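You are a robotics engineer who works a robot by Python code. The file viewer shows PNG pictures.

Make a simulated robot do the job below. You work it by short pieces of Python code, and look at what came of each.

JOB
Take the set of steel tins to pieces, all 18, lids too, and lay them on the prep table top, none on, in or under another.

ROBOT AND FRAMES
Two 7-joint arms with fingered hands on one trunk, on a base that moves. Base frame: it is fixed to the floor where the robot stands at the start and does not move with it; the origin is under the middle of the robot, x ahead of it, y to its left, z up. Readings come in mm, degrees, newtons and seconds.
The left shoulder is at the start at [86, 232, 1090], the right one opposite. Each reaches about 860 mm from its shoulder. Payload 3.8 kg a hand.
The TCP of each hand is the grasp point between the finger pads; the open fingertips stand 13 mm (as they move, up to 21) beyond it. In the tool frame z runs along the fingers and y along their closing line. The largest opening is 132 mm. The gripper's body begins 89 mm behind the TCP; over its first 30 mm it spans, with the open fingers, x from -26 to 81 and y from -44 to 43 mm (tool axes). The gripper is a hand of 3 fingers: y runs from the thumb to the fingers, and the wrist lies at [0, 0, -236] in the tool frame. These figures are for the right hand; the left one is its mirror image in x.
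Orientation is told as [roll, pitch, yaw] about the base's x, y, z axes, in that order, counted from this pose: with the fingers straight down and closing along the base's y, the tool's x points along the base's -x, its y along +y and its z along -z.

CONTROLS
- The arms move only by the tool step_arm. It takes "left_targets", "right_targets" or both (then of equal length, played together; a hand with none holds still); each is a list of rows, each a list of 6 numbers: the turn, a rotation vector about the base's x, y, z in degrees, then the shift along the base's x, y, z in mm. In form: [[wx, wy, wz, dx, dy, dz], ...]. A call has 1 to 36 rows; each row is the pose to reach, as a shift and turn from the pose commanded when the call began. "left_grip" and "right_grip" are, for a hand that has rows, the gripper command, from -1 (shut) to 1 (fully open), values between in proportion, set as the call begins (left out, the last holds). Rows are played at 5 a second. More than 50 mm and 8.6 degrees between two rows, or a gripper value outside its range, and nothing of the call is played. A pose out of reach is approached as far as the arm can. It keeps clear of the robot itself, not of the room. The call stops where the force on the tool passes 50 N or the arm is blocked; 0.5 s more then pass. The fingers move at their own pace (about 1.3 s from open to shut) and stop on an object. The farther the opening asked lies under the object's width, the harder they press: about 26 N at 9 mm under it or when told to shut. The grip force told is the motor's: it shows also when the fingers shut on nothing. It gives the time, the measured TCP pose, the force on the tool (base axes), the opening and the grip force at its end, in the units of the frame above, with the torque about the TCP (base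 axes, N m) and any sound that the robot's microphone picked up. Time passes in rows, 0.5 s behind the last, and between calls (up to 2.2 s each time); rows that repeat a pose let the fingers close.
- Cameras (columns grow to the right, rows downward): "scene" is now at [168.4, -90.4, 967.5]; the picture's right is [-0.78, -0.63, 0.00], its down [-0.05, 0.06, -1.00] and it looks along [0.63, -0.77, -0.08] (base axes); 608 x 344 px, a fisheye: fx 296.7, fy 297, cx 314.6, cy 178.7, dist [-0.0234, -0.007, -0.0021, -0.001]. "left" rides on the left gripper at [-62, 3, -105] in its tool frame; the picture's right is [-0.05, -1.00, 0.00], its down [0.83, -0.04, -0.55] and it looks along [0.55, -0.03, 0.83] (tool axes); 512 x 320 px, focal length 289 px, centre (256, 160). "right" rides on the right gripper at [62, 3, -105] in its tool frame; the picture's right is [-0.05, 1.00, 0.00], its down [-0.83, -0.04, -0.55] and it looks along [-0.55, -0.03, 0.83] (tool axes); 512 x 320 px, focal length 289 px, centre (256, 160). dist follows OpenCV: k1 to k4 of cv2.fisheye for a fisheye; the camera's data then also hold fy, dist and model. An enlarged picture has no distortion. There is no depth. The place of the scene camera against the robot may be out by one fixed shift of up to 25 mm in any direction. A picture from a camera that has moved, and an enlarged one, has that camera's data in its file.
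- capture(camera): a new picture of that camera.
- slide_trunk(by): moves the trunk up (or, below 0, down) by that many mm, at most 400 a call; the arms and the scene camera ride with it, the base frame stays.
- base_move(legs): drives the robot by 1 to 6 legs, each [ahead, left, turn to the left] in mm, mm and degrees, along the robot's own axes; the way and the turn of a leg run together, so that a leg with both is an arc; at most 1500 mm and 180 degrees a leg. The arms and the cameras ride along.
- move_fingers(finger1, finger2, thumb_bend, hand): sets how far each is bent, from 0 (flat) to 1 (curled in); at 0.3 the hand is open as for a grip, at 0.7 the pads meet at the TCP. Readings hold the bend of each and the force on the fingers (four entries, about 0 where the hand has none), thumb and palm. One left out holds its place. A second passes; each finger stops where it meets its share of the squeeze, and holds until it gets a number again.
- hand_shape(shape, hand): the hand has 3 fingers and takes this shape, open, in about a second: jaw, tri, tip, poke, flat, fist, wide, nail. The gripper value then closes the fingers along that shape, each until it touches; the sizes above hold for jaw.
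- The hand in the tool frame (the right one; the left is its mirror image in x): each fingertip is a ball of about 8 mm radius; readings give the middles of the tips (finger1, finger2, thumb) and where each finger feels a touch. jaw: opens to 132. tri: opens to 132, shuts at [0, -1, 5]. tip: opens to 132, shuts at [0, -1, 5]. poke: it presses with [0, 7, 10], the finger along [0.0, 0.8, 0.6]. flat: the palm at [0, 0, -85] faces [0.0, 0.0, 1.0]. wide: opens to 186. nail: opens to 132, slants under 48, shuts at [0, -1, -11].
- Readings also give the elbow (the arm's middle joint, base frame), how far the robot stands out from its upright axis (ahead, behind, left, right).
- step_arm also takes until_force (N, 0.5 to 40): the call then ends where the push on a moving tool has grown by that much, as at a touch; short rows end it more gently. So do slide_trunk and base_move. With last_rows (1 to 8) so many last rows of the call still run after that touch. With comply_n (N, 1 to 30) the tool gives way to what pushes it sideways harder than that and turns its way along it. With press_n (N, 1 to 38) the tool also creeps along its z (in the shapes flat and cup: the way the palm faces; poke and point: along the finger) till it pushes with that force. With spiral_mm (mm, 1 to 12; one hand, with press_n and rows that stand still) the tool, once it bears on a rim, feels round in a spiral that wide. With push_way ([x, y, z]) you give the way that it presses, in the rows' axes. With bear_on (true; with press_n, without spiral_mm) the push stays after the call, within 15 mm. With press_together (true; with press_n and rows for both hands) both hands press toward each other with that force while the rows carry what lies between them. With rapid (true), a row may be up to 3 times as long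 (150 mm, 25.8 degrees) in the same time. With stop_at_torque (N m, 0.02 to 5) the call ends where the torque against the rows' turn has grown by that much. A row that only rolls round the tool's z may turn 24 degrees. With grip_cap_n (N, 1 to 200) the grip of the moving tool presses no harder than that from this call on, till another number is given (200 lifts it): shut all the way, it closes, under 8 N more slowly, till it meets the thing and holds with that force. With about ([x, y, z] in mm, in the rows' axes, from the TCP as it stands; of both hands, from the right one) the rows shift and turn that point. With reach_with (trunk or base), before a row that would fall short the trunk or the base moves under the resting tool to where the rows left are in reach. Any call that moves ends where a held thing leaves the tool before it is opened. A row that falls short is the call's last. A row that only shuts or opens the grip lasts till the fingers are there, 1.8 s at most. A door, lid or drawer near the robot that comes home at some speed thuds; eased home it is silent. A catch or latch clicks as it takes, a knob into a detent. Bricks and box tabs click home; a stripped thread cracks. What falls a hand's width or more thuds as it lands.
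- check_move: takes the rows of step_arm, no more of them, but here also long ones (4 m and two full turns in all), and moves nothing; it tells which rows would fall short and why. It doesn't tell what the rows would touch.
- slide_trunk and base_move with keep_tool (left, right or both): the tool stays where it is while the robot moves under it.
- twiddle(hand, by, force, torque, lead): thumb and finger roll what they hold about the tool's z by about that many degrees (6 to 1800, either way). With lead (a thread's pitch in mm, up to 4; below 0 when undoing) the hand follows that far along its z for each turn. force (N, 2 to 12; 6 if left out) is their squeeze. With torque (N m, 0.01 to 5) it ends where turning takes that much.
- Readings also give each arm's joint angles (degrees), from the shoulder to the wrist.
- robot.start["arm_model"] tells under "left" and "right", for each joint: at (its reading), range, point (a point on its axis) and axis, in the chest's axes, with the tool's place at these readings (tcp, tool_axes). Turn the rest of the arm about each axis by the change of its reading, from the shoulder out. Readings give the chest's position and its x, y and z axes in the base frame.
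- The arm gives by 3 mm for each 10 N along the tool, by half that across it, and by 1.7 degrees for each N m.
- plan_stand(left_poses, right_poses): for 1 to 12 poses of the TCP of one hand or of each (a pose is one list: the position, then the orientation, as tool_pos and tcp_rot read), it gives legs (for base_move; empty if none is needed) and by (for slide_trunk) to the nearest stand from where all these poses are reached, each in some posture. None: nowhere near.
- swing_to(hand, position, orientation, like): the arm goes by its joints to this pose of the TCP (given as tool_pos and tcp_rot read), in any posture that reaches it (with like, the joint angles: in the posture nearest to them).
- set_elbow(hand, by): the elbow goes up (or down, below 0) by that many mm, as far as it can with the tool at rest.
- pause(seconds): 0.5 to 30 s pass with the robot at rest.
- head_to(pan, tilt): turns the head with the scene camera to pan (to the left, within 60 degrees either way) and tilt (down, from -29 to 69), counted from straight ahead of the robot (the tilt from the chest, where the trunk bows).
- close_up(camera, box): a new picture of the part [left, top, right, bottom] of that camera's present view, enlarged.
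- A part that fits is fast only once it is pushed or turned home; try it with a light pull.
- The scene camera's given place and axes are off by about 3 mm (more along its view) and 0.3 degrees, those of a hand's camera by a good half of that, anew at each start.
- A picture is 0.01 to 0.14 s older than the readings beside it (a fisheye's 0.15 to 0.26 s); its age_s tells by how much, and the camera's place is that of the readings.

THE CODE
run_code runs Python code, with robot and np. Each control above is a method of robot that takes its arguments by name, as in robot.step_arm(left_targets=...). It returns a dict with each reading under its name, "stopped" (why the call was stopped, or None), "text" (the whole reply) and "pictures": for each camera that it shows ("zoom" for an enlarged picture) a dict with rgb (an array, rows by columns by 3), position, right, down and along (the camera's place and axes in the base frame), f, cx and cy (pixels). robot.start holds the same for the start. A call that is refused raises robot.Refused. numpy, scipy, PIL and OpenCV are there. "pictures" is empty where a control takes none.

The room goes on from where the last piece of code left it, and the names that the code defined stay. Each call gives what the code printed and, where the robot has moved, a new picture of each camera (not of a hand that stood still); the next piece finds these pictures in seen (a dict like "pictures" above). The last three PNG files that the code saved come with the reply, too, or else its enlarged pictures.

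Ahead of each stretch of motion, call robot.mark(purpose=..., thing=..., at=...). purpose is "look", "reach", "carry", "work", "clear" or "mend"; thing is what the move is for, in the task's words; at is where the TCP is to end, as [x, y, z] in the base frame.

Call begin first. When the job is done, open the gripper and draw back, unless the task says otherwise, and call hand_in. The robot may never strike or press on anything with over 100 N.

Request:
begin()

```text
The code runs in /workdir/runs/start0.
clock: 0.0
left_tool_pos: [467.9, -31.1, 1074.7]
left_tcp_rot: [0.0, 0.0, 0.1]
left_contact_force: [-0.1, -0.1, 0.9]
left_moment: [0.0, 0.02, -0.01]
left_gripper_width: 132.0
left_grasp_force: 0.0
left_shape: jaw
left_bend: [0.3, 0.3, 0.3]
left_finger forces: [0.0, 0.0, 0.0, 0.0, 0.0, 0.1]
left_fingertips: [[-12.1, 73.8, 5.4], [11.9, 73.9, 4.3], [0.1, -74.7, 4.3]]
left_joint angles: [139.3, 37.4, -72.1, 79.7, -66.5, 103.2, -12.8]
left_elbow: [380.4, 239.6, 1232.2]
right_tool_pos: [287.8, -332.6, 1184.6]
right_tcp_rot: [-0.1, -0.2, -0.1]
right_contact_force: [-0.2, 0.4, 1.3]
right_moment: [-0.02, 0.0, 0.0]
right_gripper_width: 131.7
right_grasp_force: 0.0
right_shape: jaw
right_bend: [0.3, 0.3, 0.3]
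right_finger forces: [0.1, 0.0, 0.0, 0.0, 0.1, 0.1]
right_fingertips: [[12.4, 74.3, 6.1], [-12.0, 74.0, 5.1], [-0.6, -74.8, 3.7]]
right_joint angles: [52.3, 130.4, 18.5, 105.5, -36.7, 114.9, 130.9]
right_elbow: [80.4, -486.7, 1271.7]
trunk travel left (down, up): [-375.0, 107.0]
robot x, y, heading: [-0.2, 3.4, -0.2]
stands out: [555.0, 280.0, 311.0, 568.0]
chest position: [41.3, -1.3, 1074.4]
chest axes: [[0.8929, 0.0, -0.4503], [0.0, 1.0, 0.0], [0.4503, 0.0, 0.8929]]
head pan, tilt: [-50.9, 4.3]
at 0 s; pictures: scene, right, left
```

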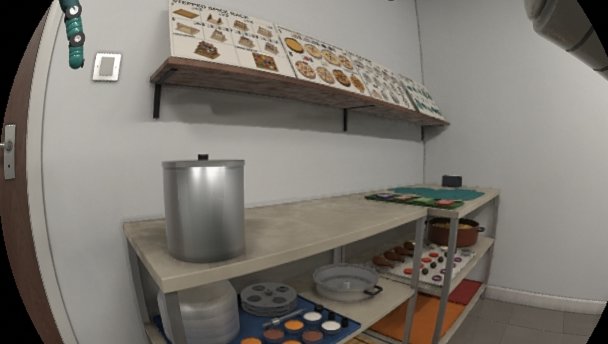

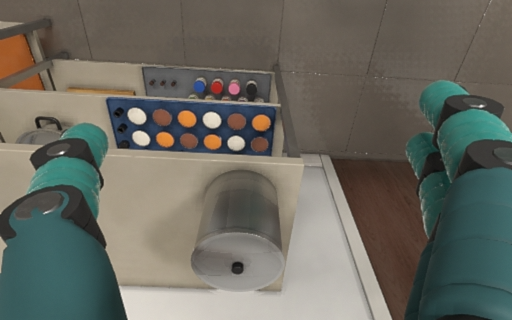

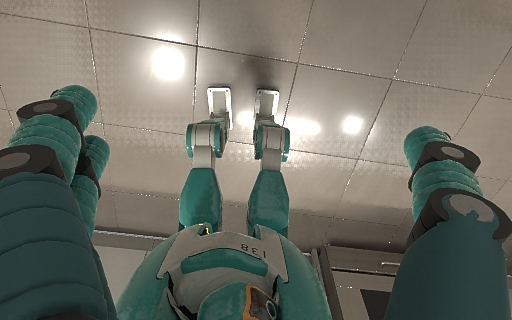

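```python
import json
print(robot.start.keys())
for k,v in robot.start.items():
    if k not in ('pictures','text'): print(k, v)
for c,p in robot.start['pictures'].items():
    print(c, {k:(v if k!='rgb' else v.shape) for k,v in p.items()})
r=robot.close_up(camera='scene', box=[120,130,290,290])
print(r['text'])
print({k:(v if k!='rgb' else v.shape) for k,v in r['pictures']['zoom'].items()})
```

```text
dict_keys(['stopped', 'text', 'clock', 'left_tool_pos', 'left_tcp_rot', 'left_contact_force', 'left_moment', 'left_gripper_width', 'left_grasp_force', 'left_shape', 'left_bend', 'left_finger forces', 'left_fingertips', 'left_joint angles', 'left_elbow', 'right_tool_pos', 'right_tcp_rot', 'right_contact_force', 'right_moment', 'right_gripper_width', 'right_grasp_force', 'right_shape', 'right_bend', 'right_finger forces', 'right_fingertips', 'right_joint angles', 'right_elbow', 'trunk travel left (down, up)', 'robot x, y, heading', 'stands out', 'chest position', 'chest axes', 'head pan, tilt', 'pictures', 'arm_model'])
stopped None
clock 0.0
left_tool_pos [467.9, -31.1, 1074.7]
left_tcp_rot [0.0, 0.0, 0.1]
left_contact_force [-0.1, -0.1, 0.9]
left_moment [0.0, 0.02, -0.01]
left_gripper_width 132.0
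left_grasp_force 0.0
left_shape jaw
left_bend [0.3, 0.3, 0.3]
left_finger forces [0.0, 0.0, 0.0, 0.0, 0.0, 0.1]
left_fingertips [[-12.1, 73.8, 5.4], [11.9, 73.9, 4.3], [0.1, -74.7, 4.3]]
left_joint angles [139.3, 37.4, -72.1, 79.7, -66.5, 103.2, -12.8]
left_elbow [380.4, 239.6, 1232.2]
right_tool_pos [287.8, -332.6, 1184.6]
right_tcp_rot [-0.1, -0.2, -0.1]
right_contact_force [-0.2, 0.4, 1.3]
right_moment [-0.02, 0.0, 0.0]
right_gripper_width 131.7
right_grasp_force 0.0
right_shape jaw
right_bend [0.3, 0.3, 0.3]
right_finger forces [0.1, 0.0, 0.0, 0.0, 0.1, 0.1]
right_fingertips [[12.4, 74.3, 6.1], [-12.0, 74.0, 5.1], [-0.6, -74.8, 3.7]]
right_joint angles [52.3, 130.4, 18.5, 105.5, -36.7, 114.9, 130.9]
right_elbow [80.4, -486.7, 1271.7]
trunk travel left (down, up) [-375.0, 107.0]
robot x, y, heading [-0.2, 3.4, -0.2]
stands out [555.0, 280.0, 311.0, 568.0]
chest position [41.3, -1.3, 1074.4]
chest axes [[0.8929, 0.0, -0.4503], [0.0, 1.0, 0.0], [0.4503, 0.0, 0.8929]]
head pan, tilt [-50.9, 4.3]
arm_model {'left': {'at': [139.33, 37.38, -72.14, 79.7, -66.51, 103.19, -12.83], 'range': [[-66.0, 170.0], [-23.0, 147.0], [-147.0, 147.0], [2.0, 144.0], [-164.0, 164.0], [-115.0, 115.0], [-172.0, 172.0]], 'point': [[20.0, 173.9, 0.0], [33.3, 232.3, 34.3], [92.5, 243.8, 109.9], [229.9, 241.6, 291.3], [256.5, 159.9, 342.0], [274.9, -32.1, 403.1], [299.7, -32.1, 354.0]], 'axis': [[0.0, -0.9553, -0.2955], [-0.7585, -0.1926, 0.6226], [-0.6116, -0.1193, -0.7821], [0.7909, -0.1155, -0.6009], [-0.091, 0.9489, -0.3022], [0.8702, 0.2233, 0.4392], [-0.4507, 0.0006, 0.8927]], 'slides': [False, False, False, False, False, False, False], 'tcp': [381.4, -32.2, 192.1], 'tool_axes': [[-0.8927, -0.0013, -0.4507], [-0.0009, 1.0, -0.0011], [0.4507, -0.0006, -0.8927]]}, 'right': {'at': [52.3, 130.43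, 18.5, 105.54, -36.72, 114.9, 130.95], 'range': [[-66.0, 170.0], [-23.0, 147.0], [-147.0, 147.0], [2.0, 144.0], [-164.0, 164.0], [-115.0, 115.0], [-172.0, 172.0]], 'point': [[20.0, -173.9, 0.0], [36.1, -240.6, 7.6], [5.9, -318.6, 56.1], [-54.2, -488.9, 194.6], [-20.3, -452.1, 280.8], [64.7, -331.5, 419.4], [89.6, -331.6, 370.3]], 'axis': [[0.0, -0.9553, 0.2955], [-0.6115, -0.2338, -0.7559], [-0.3123, -0.8065, 0.5021], [-0.8835, 0.4408, 0.1585], [0.4201, 0.5957, 0.6846], [-0.5842, 0.7548, -0.2983], [0.4531, -0.0016, -0.8915]], 'slides': [False, False, False, False, False, False, False], 'tcp': [171.7, -331.9, 208.7], 'tool_axes': [[-0.8915, -0.0008, -0.4531], [0.0, 1.0, -0.0018], [0.4531, -0.0016, -0.8915]]}}
scene {'position': array([168.4, -90.4, 967.5]), 'right': array([-0.7757, -0.6311,  0.    ]), 'down': array([-0.0475,  0.0584, -0.9972]), 'along': array([ 0.6293, -0.7735, -0.0753]), 'f': 296.7, 'cx': 314.6, 'cy': 178.7, 'fy': 297.0, 'dist': array([-0.0234, -0.007 , -0.0021, -0.001 ]), 'model': 'fisheye', 'age_s': 0.212, 'rgb': (344, 608, 3)}
right {'position': array([ 226.7, -328.7, 1289. ]), 'right': array([ 0.0518,  0.9987, -0.0012]), 'down': array([ 0.8292, -0.0424,  0.5572]), 'along': array([ 0.5564, -0.03  , -0.8304]), 'f': 288.8, 'cx': 256.0, 'cy': 160.0, 'age_s': 0.018, 'rgb': (320, 512, 3)}
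left {'position': array([ 529.4,  -29.8, 1177.3]), 'right': array([ 5.450e-02, -9.985e-01,  6.000e-04]), 'down': array([-0.8309, -0.045 ,  0.5546]), 'along': array([-0.5538, -0.0308, -0.8321]), 'f': 288.8, 'cx': 256.0, 'cy': 160.0, 'age_s': 0.041, 'rgb': (320, 512, 3)}
2.71 times; it has an f, cx and cy of its own
{'position': array([168.4, -90.4, 967.5]), 'right': array([-0.7757, -0.6311,  0.    ]), 'down': array([-0.0475,  0.0584, -0.9972]), 'along': array([ 0.6293, -0.7735, -0.0753]), 'f': 804.6, 'cx': 674.9, 'cy': 190.6, 'age_s': 0.212, 'rgb': (608, 608, 3)}
at 0 s; pictures: 002_zoom.png
```

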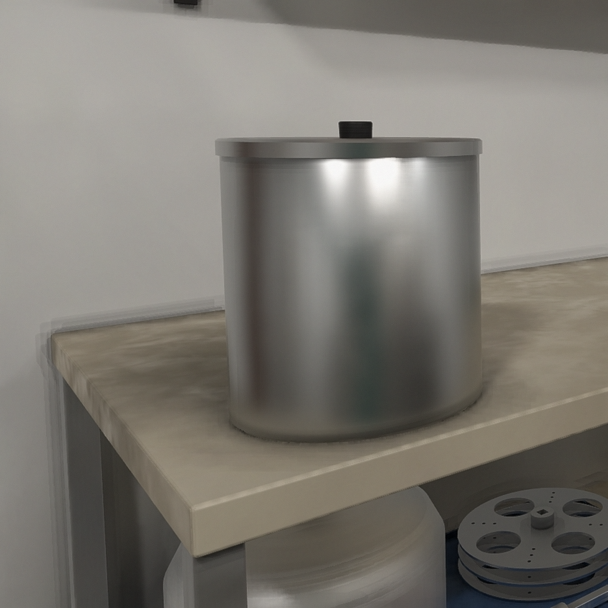

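```python
import cv2
from PIL import Image
from scipy.spatial.transform import Rotation as Rot
np.set_printoptions(precision=1, suppress=True, linewidth=160)
def ray(p,u,v):
    if p.get('model')=='fisheye':
        K=np.array([[p['f'],0,p['cx']],[0,p['fy'],p['cy']],[0,0,1.]])
        x,y=cv2.fisheye.undistortPoints(np.array([[[u,v]]],float),K,np.array(p['dist'],float))[0,0]
    else:
        x=(u-p['cx'])/p['f']; y=(v-p['cy'])/p['f']
    d=np.array(p['along'])+x*np.array(p['right'])+y*np.array(p['down'])
    return np.array(p['position'],float), d/np.linalg.norm(d)
def proj(p,P):
    P=np.atleast_2d(np.array(P,float))-p['position']
    c=np.stack([P@p['right'],P@p['down'],P@p['along']],1)
    if p.get('model')=='fisheye':
        r=np.hypot(c[:,0],c[:,1]); th=np.arctan2(r,c[:,2]); k=p['dist']
        td=th*(1+k[0]*th**2+k[1]*th**4+k[2]*th**6+k[3]*th**8)
        s=td/np.maximum(r,1e-9)
        return np.stack([p['cx']+p['f']*c[:,0]*s,p['cy']+p['fy']*c[:,1]*s],1)
    return np.stack([p['cx']+p['f']*c[:,0]/c[:,2],p['cy']+p['f']*c[:,1]/c[:,2]],1)
def onz(p,u,v,z):
    o,d=ray(p,u,v); return o+d*(z-o[2])/d[2]
def tri(*rs):
    A=np.zeros((3,3));b=np.zeros(3)
    for o,d in rs:
        M=np.eye(3)-np.outer(d,d);A+=M;b+=M@o
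    P=np.linalg.solve(A,b)
    return P,[float(np.linalg.norm(np.cross(P-o,d))) for o,d in rs]
def save(p,name,s=1):
    im=Image.fromarray(np.asarray(p['rgb'] if isinstance(p,dict) else p).astype(np.uint8))
    if s!=1: im=im.resize((int(im.width*s),int(im.height*s)),Image.LANCZOS)
    im.save(name)
def zoom(cam,box):
    return robot.close_up(camera=cam,box=[int(b) for b in box])['pictures']['zoom']
S0=robot.start['pictures']['scene']; R0=robot.start['pictures']['right']
Z1=r['pictures']['zoom']
Z2=zoom('right',[160,140,320,300])
Z3=zoom('scene',[300,130,520,344])
save(Z2,'z2.png');save(Z3,'z3.png');save(S0,'s0.png',2)
```

```text
at 0 s; pictures: z2.png, z3.png, s0.png
```

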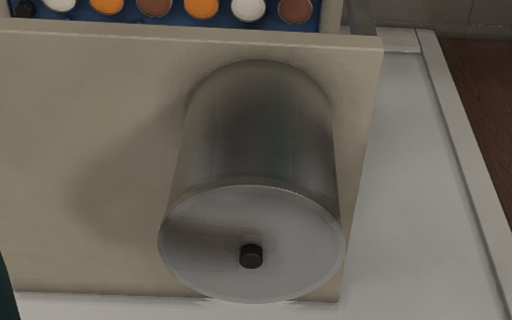

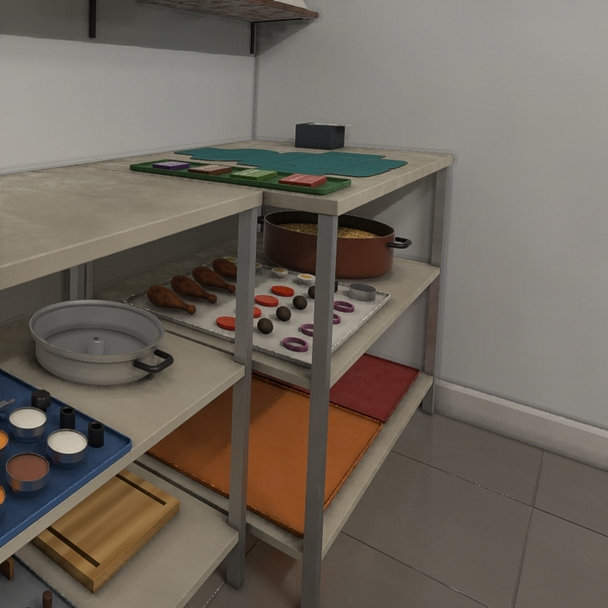

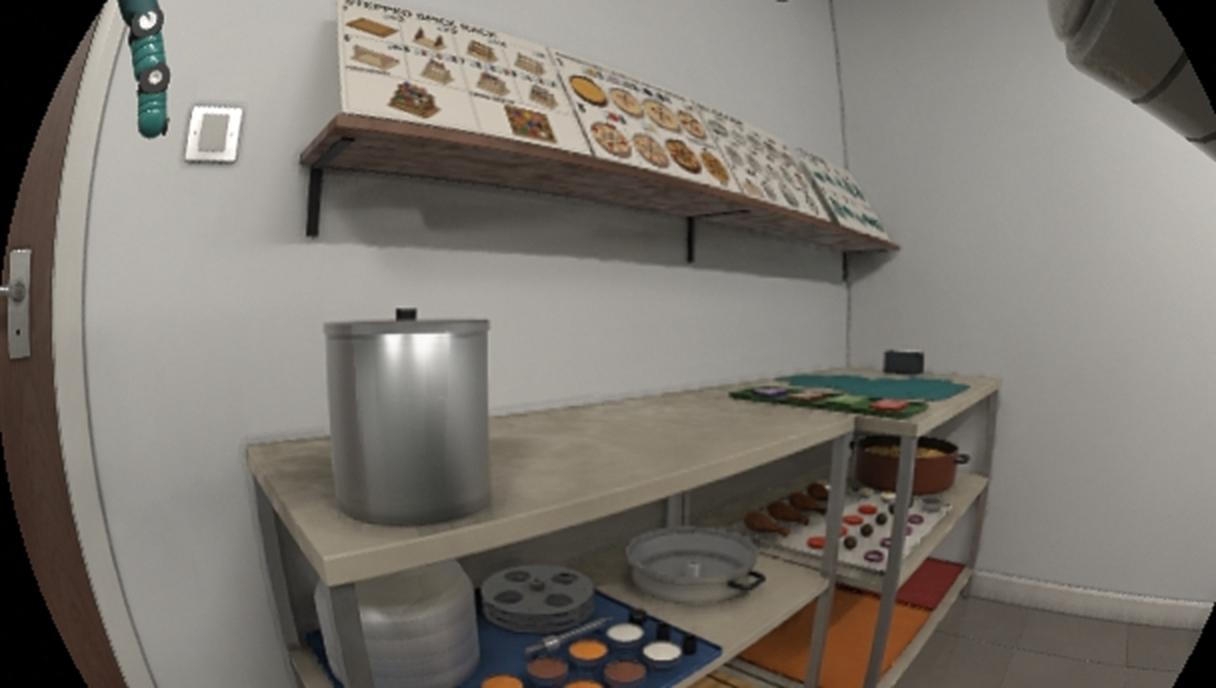

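```python
print('knob top',tri(ray(Z1,355.5,122),ray(Z2,251,259)))
print('front corner',tri(ray(Z1,192,510),ray(Z2,383,50)))
print('back corner',tri(ray(Z1,52,335),ray(Z2,337,302)))
for z in (740,760,780,800):
    print(z,'fc',onz(Z1,192,510,z),onz(Z2,383,50,z),'bc',onz(Z1,52,335,z),onz(Z2,337,302,z),'far front',onz(Z3,262,192,z),'edge',onz(Z3,0,265,z), onz(Z2,0,31,z),onz(R0,0,148,z))
```

```text
knob top (array([ 678.7, -381.8,  970.4]), [5.1177132567809585, 5.117713256780876])
front corner (array([ 590.7, -241.2,  779. ]), [5.403496171417701, 5.403496171417702])
back corner (array([1057. , -293.8,  780. ]), [4.31334908597707, 4.313349085976878])
740 fc [ 688.  -269.8  740. ] [ 614.1 -239.4  740. ] bc [1261.1 -335.9  740. ] [1117. -295.  740.] far front [  557.  -1361.7   740. ] edge [ 653.7 -622.7  740. ] [ 565.6 -674.   740. ] [ 533.3 -917.   740. ]
760 fc [ 642.3 -254.   760. ] [ 600.  -242.7  760. ] bc [1165.1 -314.4  760. ] [1084.6 -296.2  760. ] far front [  522.8 -1249.9   760. ] edge [ 611.  -575.9  760. ] [ 553.3 -661.4  760. ] [ 522.1 -895.6  760. ]
780 fc [ 596.6 -238.3  780. ] [ 585.9 -245.9  780. ] bc [1069.  -292.8  780. ] [1052.1 -297.4  780. ] far front [  488.7 -1138.1   780. ] edge [ 568.4 -529.1  780. ] [ 540.9 -648.8  780. ] [ 510.9 -874.1  780. ]
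800 fc [ 550.9 -222.5  800. ] [ 571.7 -249.2  800. ] bc [ 972.9 -271.2  800. ] [1019.7 -298.7  800. ] far front [  454.5 -1026.4   800. ] edge [ 525.7 -482.3  800. ] [ 528.6 -636.2  800. ] [ 499.8 -852.7  800. ]
at 0 s; pictures: none, as the robot has not moved
```

```python
ZT=782
FC=np.array([588,-243.,ZT]); th=np.radians(-6.5)
ed=np.array([np.cos(th),np.sin(th),0]); el=np.array([-np.sin(th),np.cos(th),0]) # depth dir, left dir
def T(P): 
    P=np.array(P)-FC; return np.array([P@ed,P@el,P[2]+ZT])
def onplane(p,u,v,P0,n):
    o,d=ray(p,u,v); return o+d*((P0-o)@n)/(d@n)
W=FC+ed*480
print('shelf back-left', T(onplane(S0,151,79,W,ed)), 'bracket bottom', T(onplane(S0,156,118,W,ed)), T(onplane(S0,345,131,W,ed)))
for dd in (200,230,260,290):
    print(dd, T(onplane(S0,170,57,FC+ed*dd,ed)), T(onplane(S0,450,123,FC+ed*dd,ed)))
# tin width
def ang(a,b): return np.arccos(a[1]@b[1])
K=np.array([678.7,-381.8,970.4]); D=np.linalg.norm((K-S0['position'])[:2])
print('lid dia',2*D*np.sin(ang(ray(Z1,215,147),ray(Z1,482,147))/2),'body',2*D*np.sin(ang(ray(Z1,220,165),ray(Z1,479,165))/2),'knob',2*D*np.sin(ang(ray(Z1,339,129),ray(Z1,372,129))/2))
for v,dd in ((122,D),(138,D),(143,D-85),(158,D-85),(441,D-83)):
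    o,d=ray(Z1,352,v); print(v,(o+d*dd/np.hypot(d[0],d[1])))
print(T(K))
Z4=zoom('scene',[175,145,235,180]); save(Z4,'z4.png')
Z5=zoom('right',[190,230,290,295]); save(Z5,'z5.png')
```

```text
shelf back-left [ 480.   -88.6 1214.2] bracket bottom [ 480.  -114.1 1091.9] [ 480.  -994.7 1090. ]
200 [ 200.   -69.4 1193.5] [  200.  -1706.4  1188.3]
230 [ 230.   -77.6 1204.1] [  230.  -1792.   1198.7]
260 [ 260.   -85.8 1214.8] [  260.  -1877.7  1209.2]
290 [ 290.   -94.  1225.5] [  290.  -1963.3  1219.6]
lid dia 166.13421911905067 body 161.46685895983913 knob 20.77426973338823
122 [ 682.  -375.9  972.8]
138 [ 682.1 -375.7  962. ]
143 [ 607.9 -334.3  959.9]
158 [ 608.  -334.1  951.2]
441 [ 612.  -331.   782.7]
[ 105.8 -127.6  970.4]
at 0 s; pictures: z4.png, z5.png
```

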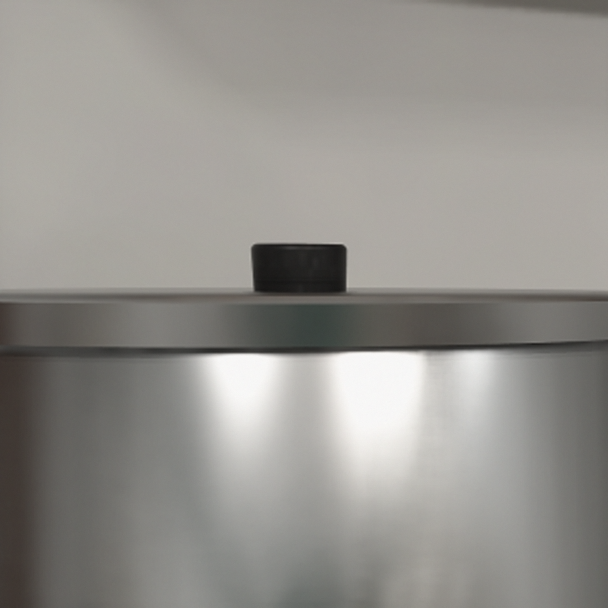

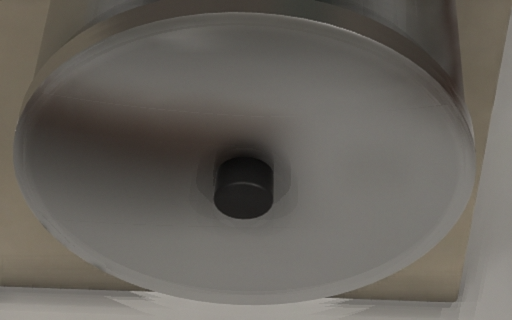

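```python
L0=robot.start['pictures']['left']
save(L0,'l0.png',2); save(R0,'r0.png',2)
AM=robot.start['arm_model']
def fk(side,q,chest_p,chest_ax,allp=False):
    m=AM[side]; R=np.eye(3); t=np.zeros(3); pts=[]
    for i in range(7):
        a=np.array(m['axis'][i]);a/=np.linalg.norm(a); p=np.array(m['point'][i])
        pts.append(R@p+t)
        Ri=Rot.from_rotvec(a*np.radians(q[i]-m['at'][i])).as_matrix()
        t=R@(p-Ri@p)+t; R=R@Ri
    C=np.array(chest_ax).T
    P=C@(R@np.array(m['tcp'])+t)+chest_p; A=C@R@np.array(m['tool_axes']).T
    if allp: return P,A,np.array([C@x+chest_p for x in pts])
    return P,A
st=robot.start
for s in ('left','right'):
    P,A,pts=fk(s,st[s+'_joint angles'],np.array(st['chest position']),st['chest axes'],True)
    print(s,P,np.round(A,2).tolist()); print(pts)
print(robot.plan_stand(right_poses=[[679,-382,965,0,0,0],[679,-382,1130,0,0,0]]))
```

```text
left [ 468.3  -33.4 1074.2] [[-1.0, -0.0, -0.0], [-0.0, 1.0, -0.0], [0.0, -0.0, -1.0]]
[[  59.2  172.6 1065.4]
 [  86.5  231.  1090. ]
 [ 173.4  242.5 1130.8]
 [ 377.8  240.4 1230.9]
 [ 424.4  158.8 1264.2]
 [ 468.4  -33.2 1310.6]
 [ 468.4  -33.2 1255.6]]
right [ 288.7 -333.2 1183.5] [[-1.0, -0.0, 0.0], [-0.0, 1.0, -0.0], [-0.0, -0.0, -1.0]]
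[[  59.2 -175.2 1065.4]
 [  77.  -241.9 1064.9]
 [  71.9 -319.9 1121.8]
 [  80.6 -490.3 1272.4]
 [ 149.7 -453.6 1334.2]
 [ 288.  -333.1 1419.8]
 [ 288.1 -333.1 1364.8]]
{'stopped': None, 'text': 'legs: [[225.0, -75.0, 0.0]]\nby: 0.0', 'legs': [[225.0, -75.0, 0.0]], 'by': 0.0, 'pictures': {}}
at 0 s; pictures: scene, l0.png, r0.png
```

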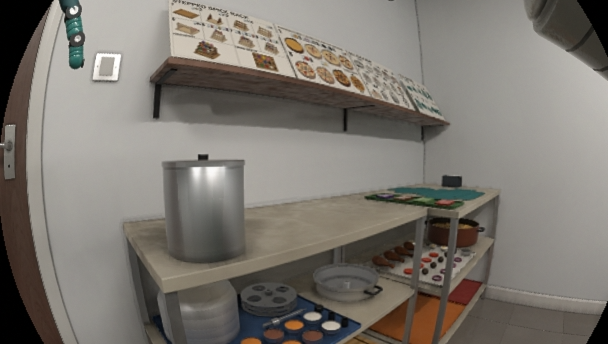

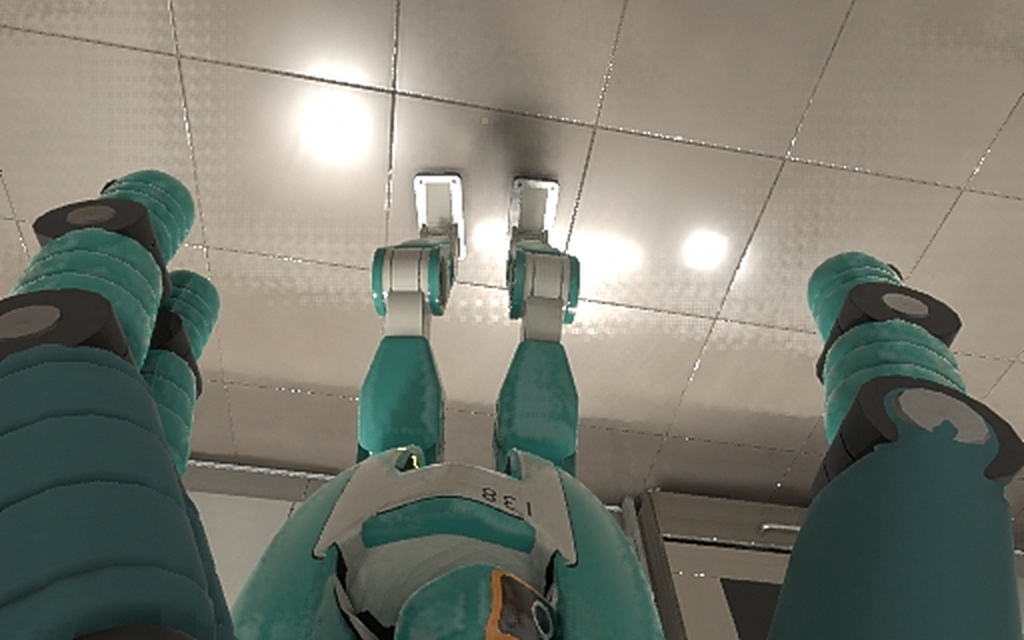

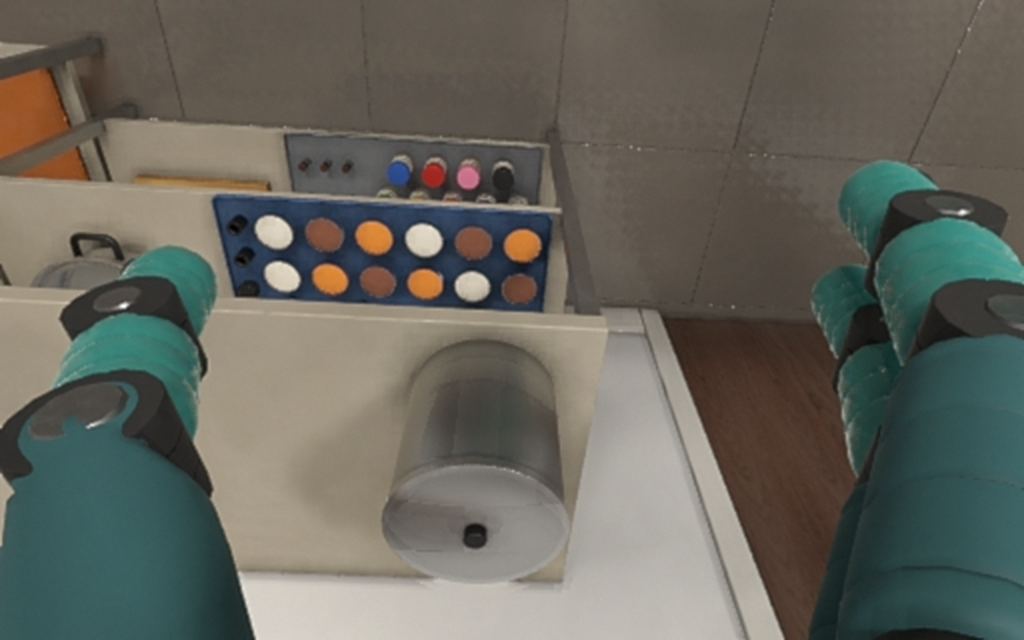

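```python
def brief(r,sides=('left','right')):
    print('t',r.get('clock'),'stopped',r['stopped'])
    for s in sides:
        if s+'_tool_pos' in r:
            print(s,r[s+'_tool_pos'],r[s+'_tcp_rot'],'F',r[s+'_contact_force'],'M',r.get(s+'_moment'),'w',r[s+'_gripper_width'],'g',r[s+'_grasp_force'],'q',r[s+'_joint angles'],'elb',r[s+'_elbow'])
robot.mark(purpose='reach',thing='lid of the outer steel tin',at=[679,-382,1060])
r=robot.slide_trunk(by=107); print(r['text']); last=r
```

```text
clock: 2.5
left_tool_pos: [468.2, -31.3, 1178.7]
left_tcp_rot: [0.0, -0.1, 0.0]
left_contact_force: [0.3, -0.7, -0.2]
left_moment: [0.01, 0.02, -0.03]
left_gripper_width: 132.0
left_grasp_force: 0.0
left_shape: jaw
left_bend: [0.3, 0.3, 0.3]
left_finger forces: [0.0, 0.0, 0.0, 0.1, 0.0, 0.0]
left_fingertips: [[-12.1, 73.8, 5.4], [11.9, 73.9, 4.3], [0.1, -74.7, 4.3]]
left_joint angles: [116.8, 26.9, -68.3, 63.4, -73.5, 105.4, -24.8]
left_elbow: [323.7, 216.4, 1330.2]
right_tool_pos: [288.9, -331.9, 1288.8]
right_tcp_rot: [0.1, -0.2, -0.1]
right_contact_force: [-0.2, -0.9, 0.1]
right_moment: [-0.01, 0.03, 0.0]
right_gripper_width: 131.7
right_grasp_force: 0.0
right_shape: jaw
right_bend: [0.3, 0.3, 0.3]
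right_finger forces: [0.0, 0.0, 0.0, 0.0, 0.0, 0.0]
right_fingertips: [[12.4, 74.3, 6.1], [-12.0, 74.0, 5.1], [-0.6, -74.8, 3.7]]
right_joint angles: [16.3, 146.7, 12.1, 97.7, -30.2, 98.3, 109.3]
right_elbow: [9.5, -414.1, 1459.7]
trunk travel left (down, up): [-482.0, 0.0]
robot x, y, heading: [-0.1, 3.4, -0.2]
stands out: [556.0, 280.0, 305.0, 490.0]
chest position: [-17.4, -0.8, 1183.8]
chest axes: [[0.9928, 0.0, -0.1198], [0.0, 1.0, 0.0], [0.1198, 0.0, 0.9928]]
head pan, tilt: [-45.9, 4.3]
at 2 s; pictures: scene, right, left
```

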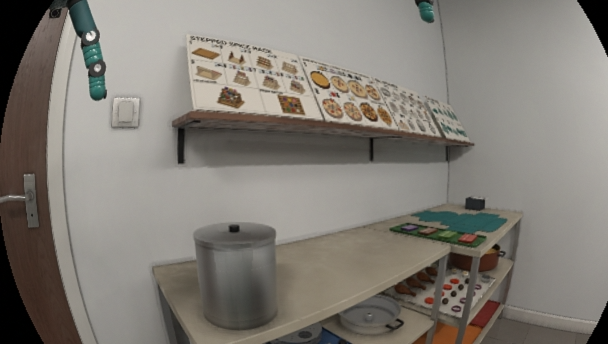

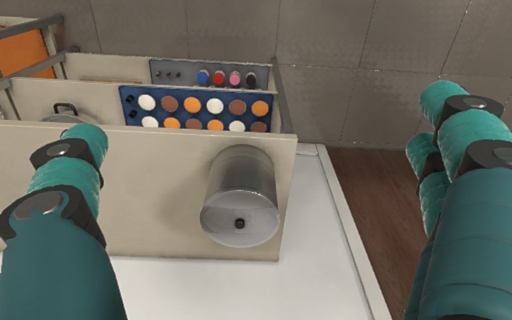

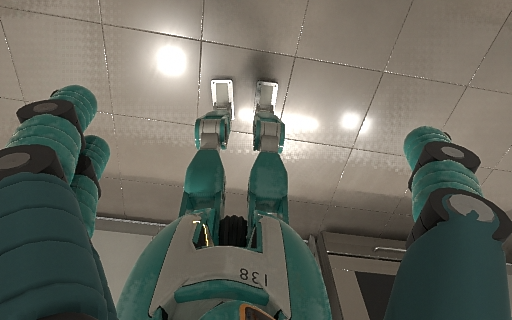

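```python
S1=seen['scene'];R1=seen['right'];L1=seen['left']
print(S1['position'])
Za=zoom('scene',[160,95,240,175]); save(Za,'za.png')
print('shelf FL top',tri(ray(S0,170,57),ray(S1,187,112)), T(tri(ray(S0,170,57),ray(S1,187,112))[0]))
print('shelf FR',T(tri(ray(S0,450,122),ray(S1,474,144))[0]))
print('toe',onz(L1,222,79,30),onz(L0,219,88,30))
print('knob',tri(ray(Z1,355.5,122),ray(S1,234.5,226)),tri(ray(Z2,251,259),ray(R1,239.5,224.5)))
from scipy.optimize import least_squares
def Rtool(rpy):
    return Rot.from_euler('xyz',rpy,degrees=True).as_matrix()@np.diag([-1.,1,-1])
def ik(side,P,A,q0,cp,ca,w=0.02):
    rg=np.array(AM[side]['range']); lo=rg[:,0]+3; hi=rg[:,1]-3
    q0=np.clip(q0,lo+.1,hi-.1)
    def f(q):
        p,a=fk(side,q,cp,ca)
        return np.r_[p-P,Rot.from_matrix(a@A.T).as_rotvec()*300,w*(q-q0)]
    s=least_squares(f,q0,bounds=(lo,hi),max_nfev=60)
    return s.x,np.linalg.norm(s.fun[:6])
cp=np.array(last['chest position']);ca=last['chest axes']
qR=np.array([60,40,-50,80,-50,90,0.])
for P in ([400,140,965],[400,140,1140],[400,-200,790],[500,-200,790],[600,-200,790],[650,-200,790],[560,-500,790],[400,-550,960],[550,100,790]):
    for yaw in (0,90):
        q,e=ik('right',np.array(P),Rtool([0,0,yaw]),qR,cp,ca); print(P,yaw,q,round(e,1),fk('right',q,cp,ca,True)[2][3])
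```

```text
[ 189.6  -83.8 1108.4]
shelf FL top (array([ 832.1, -343.5, 1212.4]), [11.487608982466128, 11.487608982466107]) [ 253.9  -72.3 1212.4]
shelf FR [  226.  -1732.5  1199.8]
toe [115.5  95.8  30. ] [111.3  98.3  30. ]
knob (array([ 689. , -377.7,  972.6]), [4.161977865009325, 4.161977865009324]) (array([ 663.4, -383.7,  977.4]), [0.35375865978759186, 0.3537586597877721])
[400, 140, 965] 0 [117.4  11.4 -97.7  73.9 -64.1  70.  169. ] 0.0 [ 319.8 -133.8 1290.9]
[400, 140, 965] 90 [ 98.6   9.5 -71.6  73.8 -91.2  91.   83.6] 0.0 [ 337.6 -152.4 1196.8]
[400, 140, 1140] 0 [129.2  15.8 -86.8  64.2 -55.7  89.1 163.1] 0.0 [ 290.3 -137.9 1364.5]
[400, 140, 1140] 90 [118.7  13.4 -68.3  64.  -73.4 100.2  78.4] 0.0 [ 313.8 -139.8 1315.4]
[400, -200, 790] 0 [  48.3   50.2  -53.1  107.2 -117.6   90.2  149.2] 0.0 [ 225.4 -442.4 1039. ]
[400, -200, 790] 90 [  51.6   52.3  -57.9  107.4 -115.3   86.8   61. ] 0.0 [ 232.9 -446.2 1055.7]
[500, -200, 790] 0 [  62.5   44.6  -62.    81.9 -109.6   82.5  137.4] 0.0 [ 280.6 -397.2 1075.1]
[500, -200, 790] 90 [  64.8   45.7  -66.1   82.  -107.    80.    48.2] 0.0 [ 284.7 -398.5 1086.5]
[600, -200, 790] 0 [ 78.4  30.3 -78.9  41.1 -91.3  73.1 116.2] 0.0 [ 331.8 -299.  1113.7]
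[600, -200, 790] 90 [ 77.9  30.2 -77.4  41.2 -92.7  73.6  26.2] 0.0 [ 331.1 -299.3 1111.6]
[650, -200, 790] 0 [  84.1   16.5 -103.9   10.9  -61.7   69.4   98.8] 21.1 [ 336.1 -219.2 1110.2]
[650, -200, 790] 90 [ 82.   16.6 -80.3  11.  -85.5  71.7   9.5] 21.1 [ 336.  -219.4 1109.9]
[560, -500, 790] 0 [ 69.7  48.6 -75.3  23.  -81.4  72.4  76.4] 0.0 [ 290.  -404.6 1112.3]
[560, -500, 790] 90 [ 69.4  48.6 -73.9  23.1 -82.7  72.6 -13.5] 0.0 [ 289.5 -405.  1111.7]
[400, -550, 960] 0 [ 54.2  96.6 -54.6  87.2 -79.7  81.2  95.6] 0.0 [ 103.8 -549.9 1236.9]
[400, -550, 960] 90 [ 52.3  96.2 -52.1  87.2 -80.3  81.8   5.7] 0.0 [ 103.3 -550.5 1233.9]
[550, 100, 790] 0 [ 89.4 -10.8 -89.7  10.9 -81.8  71.2 128.7] 19.8 [ 287.2  -69.1 1110.9]
[550, 100, 790] 90 [ 89.3 -10.8 -89.1  11.  -82.4  71.3  38.7] 19.8 [ 287.2  -69.2 1110.9]
at 2 s; pictures: za.png
```

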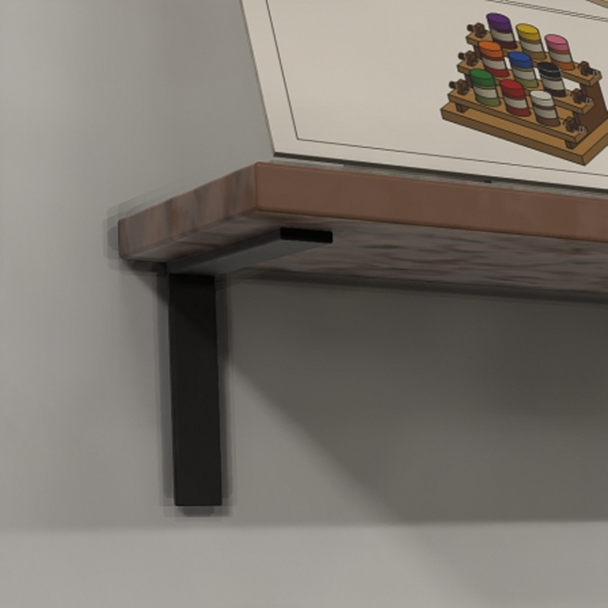

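```python
from scipy.spatial.transform import Slerp
def pose(side,r=None):
    r=r or last
    return np.array(r[side+'_tool_pos'],float), Rtool(r[side+'_tcp_rot'])
def path(P0,A0,wps,blend=30,N=400):
    # wps: list of (P,A or None); returns dense positions and rotations with rounded corners
    Ps=[np.array(P0,float)];As=[A0]
    for P,A in wps:
        Ps.append(np.array(P,float));As.append(As[-1] if A is None else A)
    L=[max(np.linalg.norm(Ps[i+1]-Ps[i]),5.8*np.degrees(Rot.from_matrix(As[i+1]@As[i].T).magnitude()),1e-3) for i in range(len(Ps)-1)]
    s=np.r_[0,np.cumsum(L)]; sl=Slerp(s,Rot.from_matrix(np.array(As))); Ps=np.array(Ps)
    lin=lambda t: np.array([np.interp(t,s,Ps[:,k]) for k in range(3)])
    def at(t):
        t=min(max(t,0),s[-1]); p=lin(t)
        for i in range(1,len(s)-1):
            b=min(blend,L[i-1]/2,L[i]/2)
            if abs(t-s[i])<b:
                u=(t-s[i]+b)/(2*b); p=(1-u)**2*lin(s[i]-b)+2*u*(1-u)*Ps[i]+u*u*lin(s[i]+b)
        return p, sl(t).as_matrix()
    return at,s[-1]
def profile(Ltot,vmax,v0,v1,acc):
    # distances per row with eased ends
    for n in range(1,200):
        v=np.array([min(vmax,v0+acc*i,v1+acc*(n-1-i)) for i in range(n)],float)
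        if v.sum()>=Ltot: break
    return np.cumsum(v)/v.sum()
def mkrows(side,wps,vmax=40,v0=10,v1=8,acc=10,blend=30,fr=None):
    P0,A0=pose(side); at,Lt=path(P0,A0,wps,blend)
    if fr is None: fr=profile(Lt,vmax,v0,v1,acc)
    rows=[]
    for u in fr:
        p,a=at(u*Lt); rows.append([float(x) for x in np.r_[np.degrees(Rot.from_matrix(a@A0.T).as_rotvec()),p-P0]])
    return rows,fr
def move(right=None,left=None,check=False,vmax=40,v0=10,v1=8,acc=10,blend=30,hold=0,quiet=False,**kw):
    global last
    d={s:w for s,w in (('right',right),('left',left)) if w is not None}
    frs=[mkrows(s,w,vmax,v0,v1,acc,blend)[1] for s,w in d.items()]; fr=max(frs,key=len)
    a={}
    for s,w in d.items():
        rows=mkrows(s,w,blend=blend,fr=fr)[0]; a[s+'_targets']=rows+[rows[-1]]*hold
    if check:
        r=robot.check_move(**a); print(len(fr),r['text']); return r
    r=robot.step_arm(**a,**kw); upd(r)
    if not quiet: brief(r,tuple(d))
    return r
def upd(r):
    global last
    l=dict(last); l.update(r); last=l
    if 'sound' in r['text'].lower() or 'heard' in r['text'].lower(): print('SOUND',[x for x in r['text'].split('\n') if 'sound' in x.lower() or 'heard' in x.lower()])
    return r
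move(right=[([376,140,1110],Rtool([0,0,100]))],left=[([350,370,1090],Rtool([0,0,80]))],check=True)
for s,P,y,q0 in (('right',[376,140,1110],100,qR),('left',[350,370,1090],80,np.array(last['left_joint angles']))):
    q,e=ik(s,np.array(P),Rtool([0,0,y]),q0,cp,ca); print(q,e,fk(s,q,cp,ca,True)[2][3])
```

```text
18 right hand would fall short: row 8, 9, 10, 11, 12, 13, 14, 15, 16, 17, 18 (row 8: joint 2 at its end (1 is at the shoulder); short by 38.0 mm and 7.0 degrees; the last pose is in reach with the trunk moved by -150.0 mm; with reach_with the robot looks for a place from which the rows are in reach)
left fingertips at the last pose, as now bent (base frame): [[279.0, 394.0, 1087.0], [275.0, 370.0, 1087.0], [424.0, 356.0, 1088.0]]
right fingertips at the last pose, as now bent (base frame): [[305.0, 115.0, 1106.0], [301.0, 139.0, 1106.0], [449.0, 153.0, 1107.0]]
[114.9  14.2 -67.4  73.3 -75.8  98.2  75.2] 0.009329955185185488 [ 323.1 -150.1 1296.9]
[101.4 100.9 -80.3 117.4 -69.1  92.2  28.4] 0.014383425583773101 [ 100.1  532.7 1304.5]
at 2 s; pictures: scene
```

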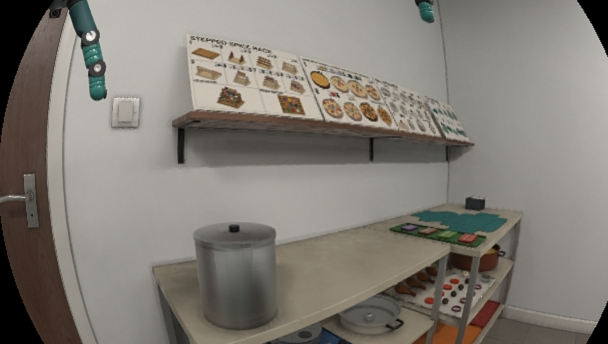

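```python
robot.mark(purpose='reach',thing='outer steel tin (left hand ready beside it)',at=[350,370,1090])
move(left=[([350,370,1090],Rtool([0,0,80]))],vmax=45)
robot.mark(purpose='reach',thing='set of steel tins on the prep table',at=[679,-382,1100])
r=upd(robot.base_move(legs=[[312,-477,-6.3]])); brief(r); print(r['robot x, y, heading'],r['stands out'],r['chest position'])
r=upd(robot.head_to(pan=15,tilt=35)); print(r['head pan, tilt'])
```

```text
t 5.7 stopped None
left [349.9, 368.6, 1091.7] [-0.2, 0.4, 79.9] F [0.3, 0.4, 0.1] M [0.03, -0.01, -0.01] w 132.0 g 0.1 q [97.3, 100.5, -75.4, 117.0, -68.9, 92.9, 28.6] elb [101.1, 534.9, 1299.3]
t 10.5 stopped None
left [680.0, -166.5, 1092.3] [-0.2, 0.3, 73.4] F [0.5, 0.3, 0.4] M [-0.02, -0.02, -0.01] w 132.0 g 0.2 q [97.3, 100.4, -75.4, 117.0, -68.9, 92.9, 28.5] elb [452.9, 25.1, 1302.8]
right [538.1, -856.7, 1288.6] [0.1, -0.4, -6.6] F [0.7, -0.3, -0.9] M [-0.02, -0.04, 0.01] w 131.7 g 0.1 q [16.3, 146.7, 12.1, 97.7, -30.2, 98.3, 109.3] elb [253.1, -909.4, 1454.7]
[291.1, -491.1, -6.3] [437.0, 280.0, 610.0, 489.0] [270.9, -492.0, 1183.6]
[14.9, 35.0]
at 12 s; pictures: scene, right, left
```

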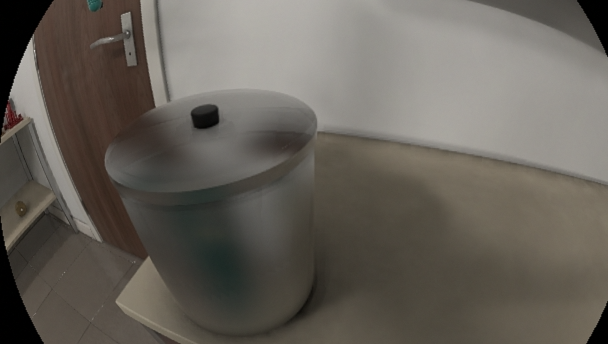

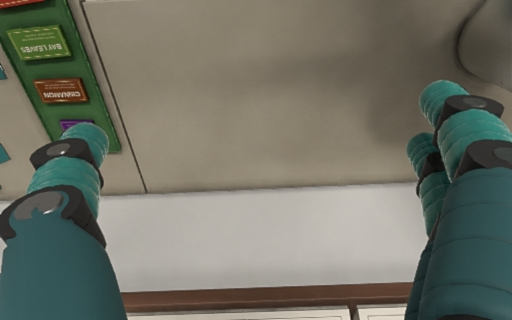

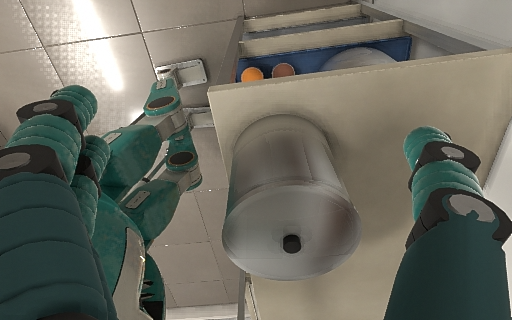

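```python
def cap(c): return robot.capture(camera=c)['pictures'][c]
S2=cap('scene');L2=cap('left');R2=cap('right')
print(S2['position'],S2['along'],L2['position'],R2['position'])
Za=zoom('scene',[90,70,330,230]); Zb=zoom('left',[210,170,370,290])
save(Za,'za.png');save(Zb,'zb.png');save(S2,'s.png',2)
```

```text
[ 505.1 -491.6 1047. ] [ 0.8  0.1 -0.6] [ 695.4 -108.8 1195.7] [ 478.3 -847.1 1395. ]
at 12 s; pictures: za.png, zb.png, s.png
```

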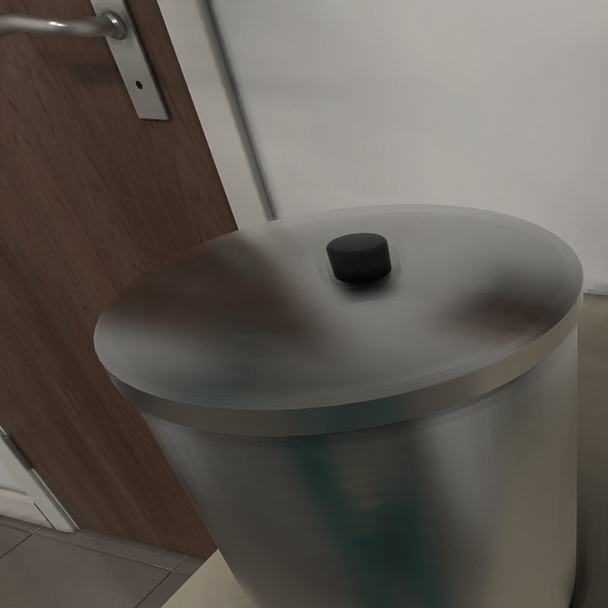

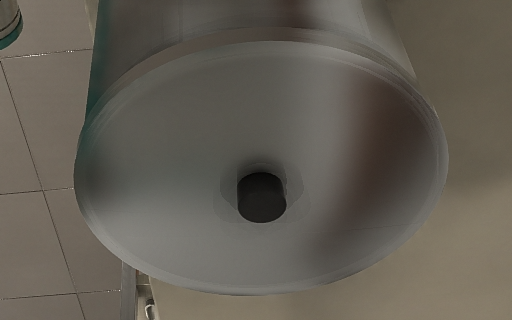

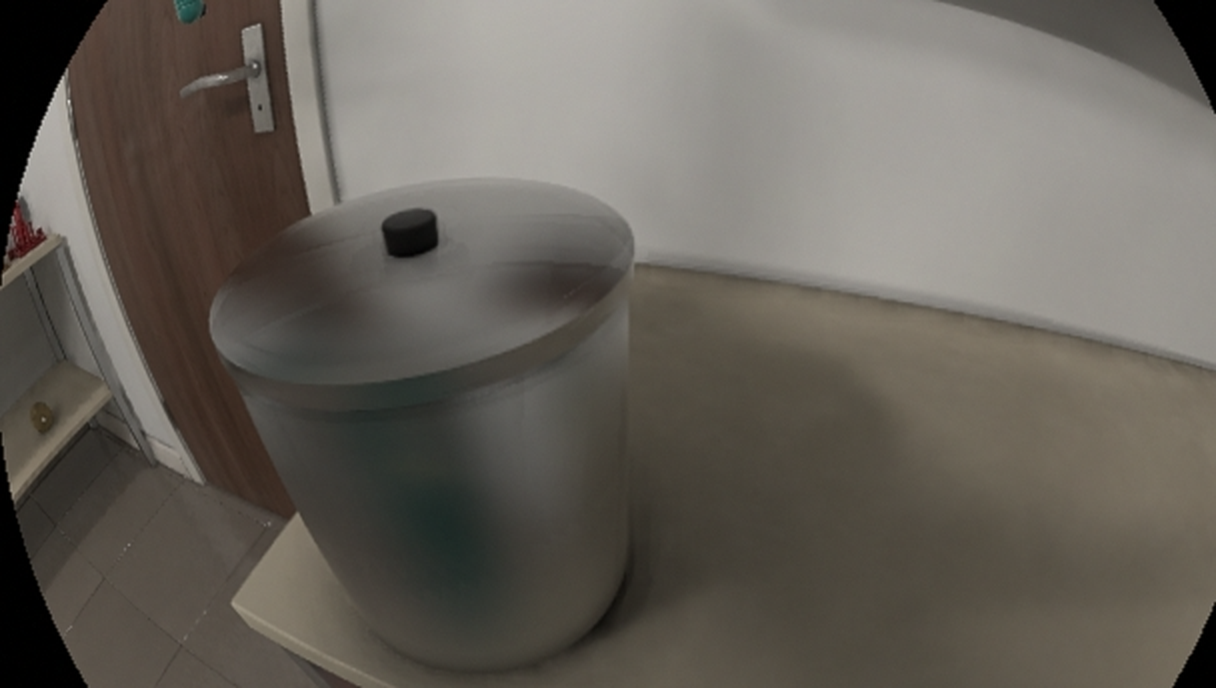

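```python
print('S2-L2',tri(ray(Za,357,244),ray(Zb,262,205)))
print('L2-R0',tri(ray(Z2,251,259),ray(Zb,262,205)))
print('L2-R1',tri(ray(R1,239.5,224.5),ray(Zb,262,205)))
print('all',tri(ray(Za,357,244),ray(Zb,262,205),ray(Z2,251,259),ray(R1,239.5,224.5),ray(Z1,355.5,122)))
print('corner',tri(ray(L2,208,92),ray(Z2,383,50)),tri(ray(L2,208,92),ray(S2,116,301)))
for z in (775,780,785):
    print(z,'L corner',onz(L2,208,92,z),onz(L2,512,53,z),'front edge',onz(L2,255,318,z),'R back',onz(R2,146,193,z),onz(R2,415,182,z),'R right edge',onz(R2,82,2,z),onz(R2,95,1,z))
print('shelf', [ (z,onz(R2,125,304,z),onz(R2,405,295,z)) for z in (1200,1210)])
```

```text
S2-L2 (array([ 674.4, -387.1,  973.8]), [3.6893401436567563, 3.689340143656747])
L2-R0 (array([ 672.2, -385.3,  971.2]), [0.16659485385179004, 0.16659485385141237])
L2-R1 (array([ 671.7, -384.9,  970.6]), [1.0185838450628206, 1.0185838450627376])
all (array([ 675.4, -383.7,  971.8]), [6.297231676611538, 3.051758546174511, 3.0016195381531325, 4.300836214994139, 7.849641732460877])
corner (array([ 588.6, -245.5,  776.3]), [0.20013391690541982, 0.20013391690540305]) (array([ 596.8, -245.4,  785.3]), [6.3817931419162495, 6.38179314191621])
775 L corner [ 588.3 -246.1  775. ] [1022.8 -294.1  775. ] front edge [ 500.8 -897.7  775. ] R back [  950.3 -1237.2   775. ] [1035.9 -497.6  775. ] R right edge [  481.5 -1179.2   775. ] [  484.1 -1154.3   775. ]
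780 L corner [ 589.6 -244.5  780. ] [1018.9 -291.9  780. ] front edge [ 503.1 -888.3  780. ] R back [  946.5 -1234.    780. ] [1031.4 -500.4  780. ] R right edge [  481.5 -1176.6   780. ] [  484.  -1151.8   780. ]
785 L corner [ 590.9 -242.8  785. ] [1015.1 -289.7  785. ] front edge [ 505.4 -878.9  785. ] R back [  942.7 -1230.9   785. ] [1026.9 -503.2  785. ] R right edge [  481.5 -1173.9   785. ] [  484.  -1149.3   785. ]
shelf [(1200, array([  791.7, -1061.9,  1200. ]), array([ 829.8, -725. , 1200. ])), (1210, array([  775.6, -1050.9,  1210. ]), array([ 811.8, -731.3, 1210. ]))]
at 12 s; pictures: none, as the robot has not moved
```

```python
ZT=779; FC=np.array([589,-245.,ZT]); th=np.radians(-6.7)
ed=np.array([np.cos(th),np.sin(th),0]); el=np.array([-np.sin(th),np.cos(th),0])
def T(P):
    P=np.array(P,float)-FC; return np.array([P@ed,P@el,P[2]+ZT])
def Wd(d,l,z): return FC+ed*d+el*l+np.array([0,0,z-ZT])
def chest(): return np.array(last['chest position']),last['chest axes']
q0=np.array(last['right_joint angles'])
qt,e=ik('right',np.array([672,-385,1070.]),Rtool([0,0,85]),np.array([110,14,-67,73,-76,98,75.]),*chest()); print(qt,e)
for u in np.linspace(0,1,11):
    P,A,pts=fk('right',q0+(qt-q0)*u,*chest(),True); print(round(u,1),T(P),'wrist',T(pts[5]),'elbow',T(pts[3]),A[:,2])
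print(T(last['left_tool_pos']),T([672,-385,971]))
```

```text
[111.4  11.8 -69.   75.3 -79.   95.2  86.1] 0.001794813657375161
0.0 [  21.8 -614.2 1289.8] wrist [  20.7 -614.6 1526.1] elbow [-258.2 -697.1 1456.3] [ 0.  0. -1.]
0.1 [  34.2 -663.8 1281.8] wrist [   9.1 -707.  1512.7] elbow [-265.5 -758.9 1406.3] [ 0.1  0.2 -1. ]
0.2 [  58.2 -690.9 1253. ] wrist [  21.5 -773.2 1471.4] elbow [-248.8 -804.  1347.1] [ 0.2  0.3 -0.9]
0.3 [  94.6 -687.2 1214.1] wrist [  59.6 -802.2 1417.6] elbow [-208.9 -827.9 1288.5] [ 0.2  0.5 -0.9]
0.4 [ 137.5 -649.3 1176.3] wrist [ 116.5 -787.5 1366.9] elbow [-151.2 -827.4 1239.6] [ 0.2  0.6 -0.8]
0.5 [ 176.4 -580.1 1147.1] wrist [ 178.  -728.7 1330.8] elbow [ -84.3 -801.8 1207.2] [ 0.1  0.6 -0.8]
0.6 [ 200.6 -488.  1128.4] wrist [ 227.4 -631.8 1314. ] elbow [ -18.6 -752.7 1194.4] [-0.   0.6 -0.8]
0.7 [ 202.9 -385.2 1117.3] wrist [ 249.3 -508.3 1313.5] elbow [  35.4 -684.1 1200.4] [-0.1  0.5 -0.8]
0.8 [ 182.3 -284.6 1107.3] wrist [ 234.5 -373.1 1320.1] elbow [  69.1 -601.6 1220.6] [-0.2  0.4 -0.9]
0.9 [ 144.3 -197.1 1092.6] wrist [ 181.8 -242.  1321.6] elbow [  77.2 -512.4 1248. ] [-0.1  0.2 -1. ]
1.0 [  98.8 -129.4 1070. ] wrist [  98.8 -129.3 1306.3] elbow [  58.6 -423.9 1273.9] [ 0. -0. -1.]
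[  82.1   86.3 1091.7] [  98.8 -129.4  971. ]
at 12 s; pictures: none, as the robot has not moved
```

```python
for mid,yaw in ((Wd(90,-620,1100),30),(Wd(110,-560,1090),40),(Wd(70,-650,1050),30)):
    move(right=[(mid,Rtool([0,0,yaw])),([672,-385,1060],Rtool([0,0,85]))],blend=100,vmax=45,check=True)
```

```text
20 right hand would fall short: row 11, 12, 13, 14, 15, 16, 17, 18, 19, 20 (row 11: joint 2 at its end (1 is at the shoulder); short by 21.0 mm and 2.0 degrees; another posture of the arm reaches the last pose; with reach_with the robot looks for a place from which the rows are in reach)
right fingertips at the last pose, as now bent (base frame): [[597.0, -390.0, 1055.0], [599.0, -366.0, 1055.0], [747.0, -391.0, 1056.0]]
20 right hand would fall short: row 11, 12, 13, 14, 15, 16, 17, 18, 19, 20 (row 11: joint 2 at its end (1 is at the shoulder); short by 31.0 mm and 3.0 degrees; another posture of the arm reaches the last pose; with reach_with the robot looks for a place from which the rows are in reach)
right fingertips at the last pose, as now bent (base frame): [[597.0, -390.0, 1055.0], [599.0, -366.0, 1055.0], [747.0, -391.0, 1056.0]]
21 right hand would fall short: row 12, 13, 14, 15, 16, 17, 18, 19, 20, 21 (row 12: joint 1, 2 at its end (1 is at the shoulder); short by 9.0 mm and 1.0 degrees; another posture of the arm reaches the last pose; with reach_with the robot looks for a place from which the rows are in reach)
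right fingertips at the last pose, as now bent (base frame): [[597.0, -390.0, 1055.0], [599.0, -366.0, 1055.0], [747.0, -391.0, 1056.0]]
at 12 s; pictures: scene
```

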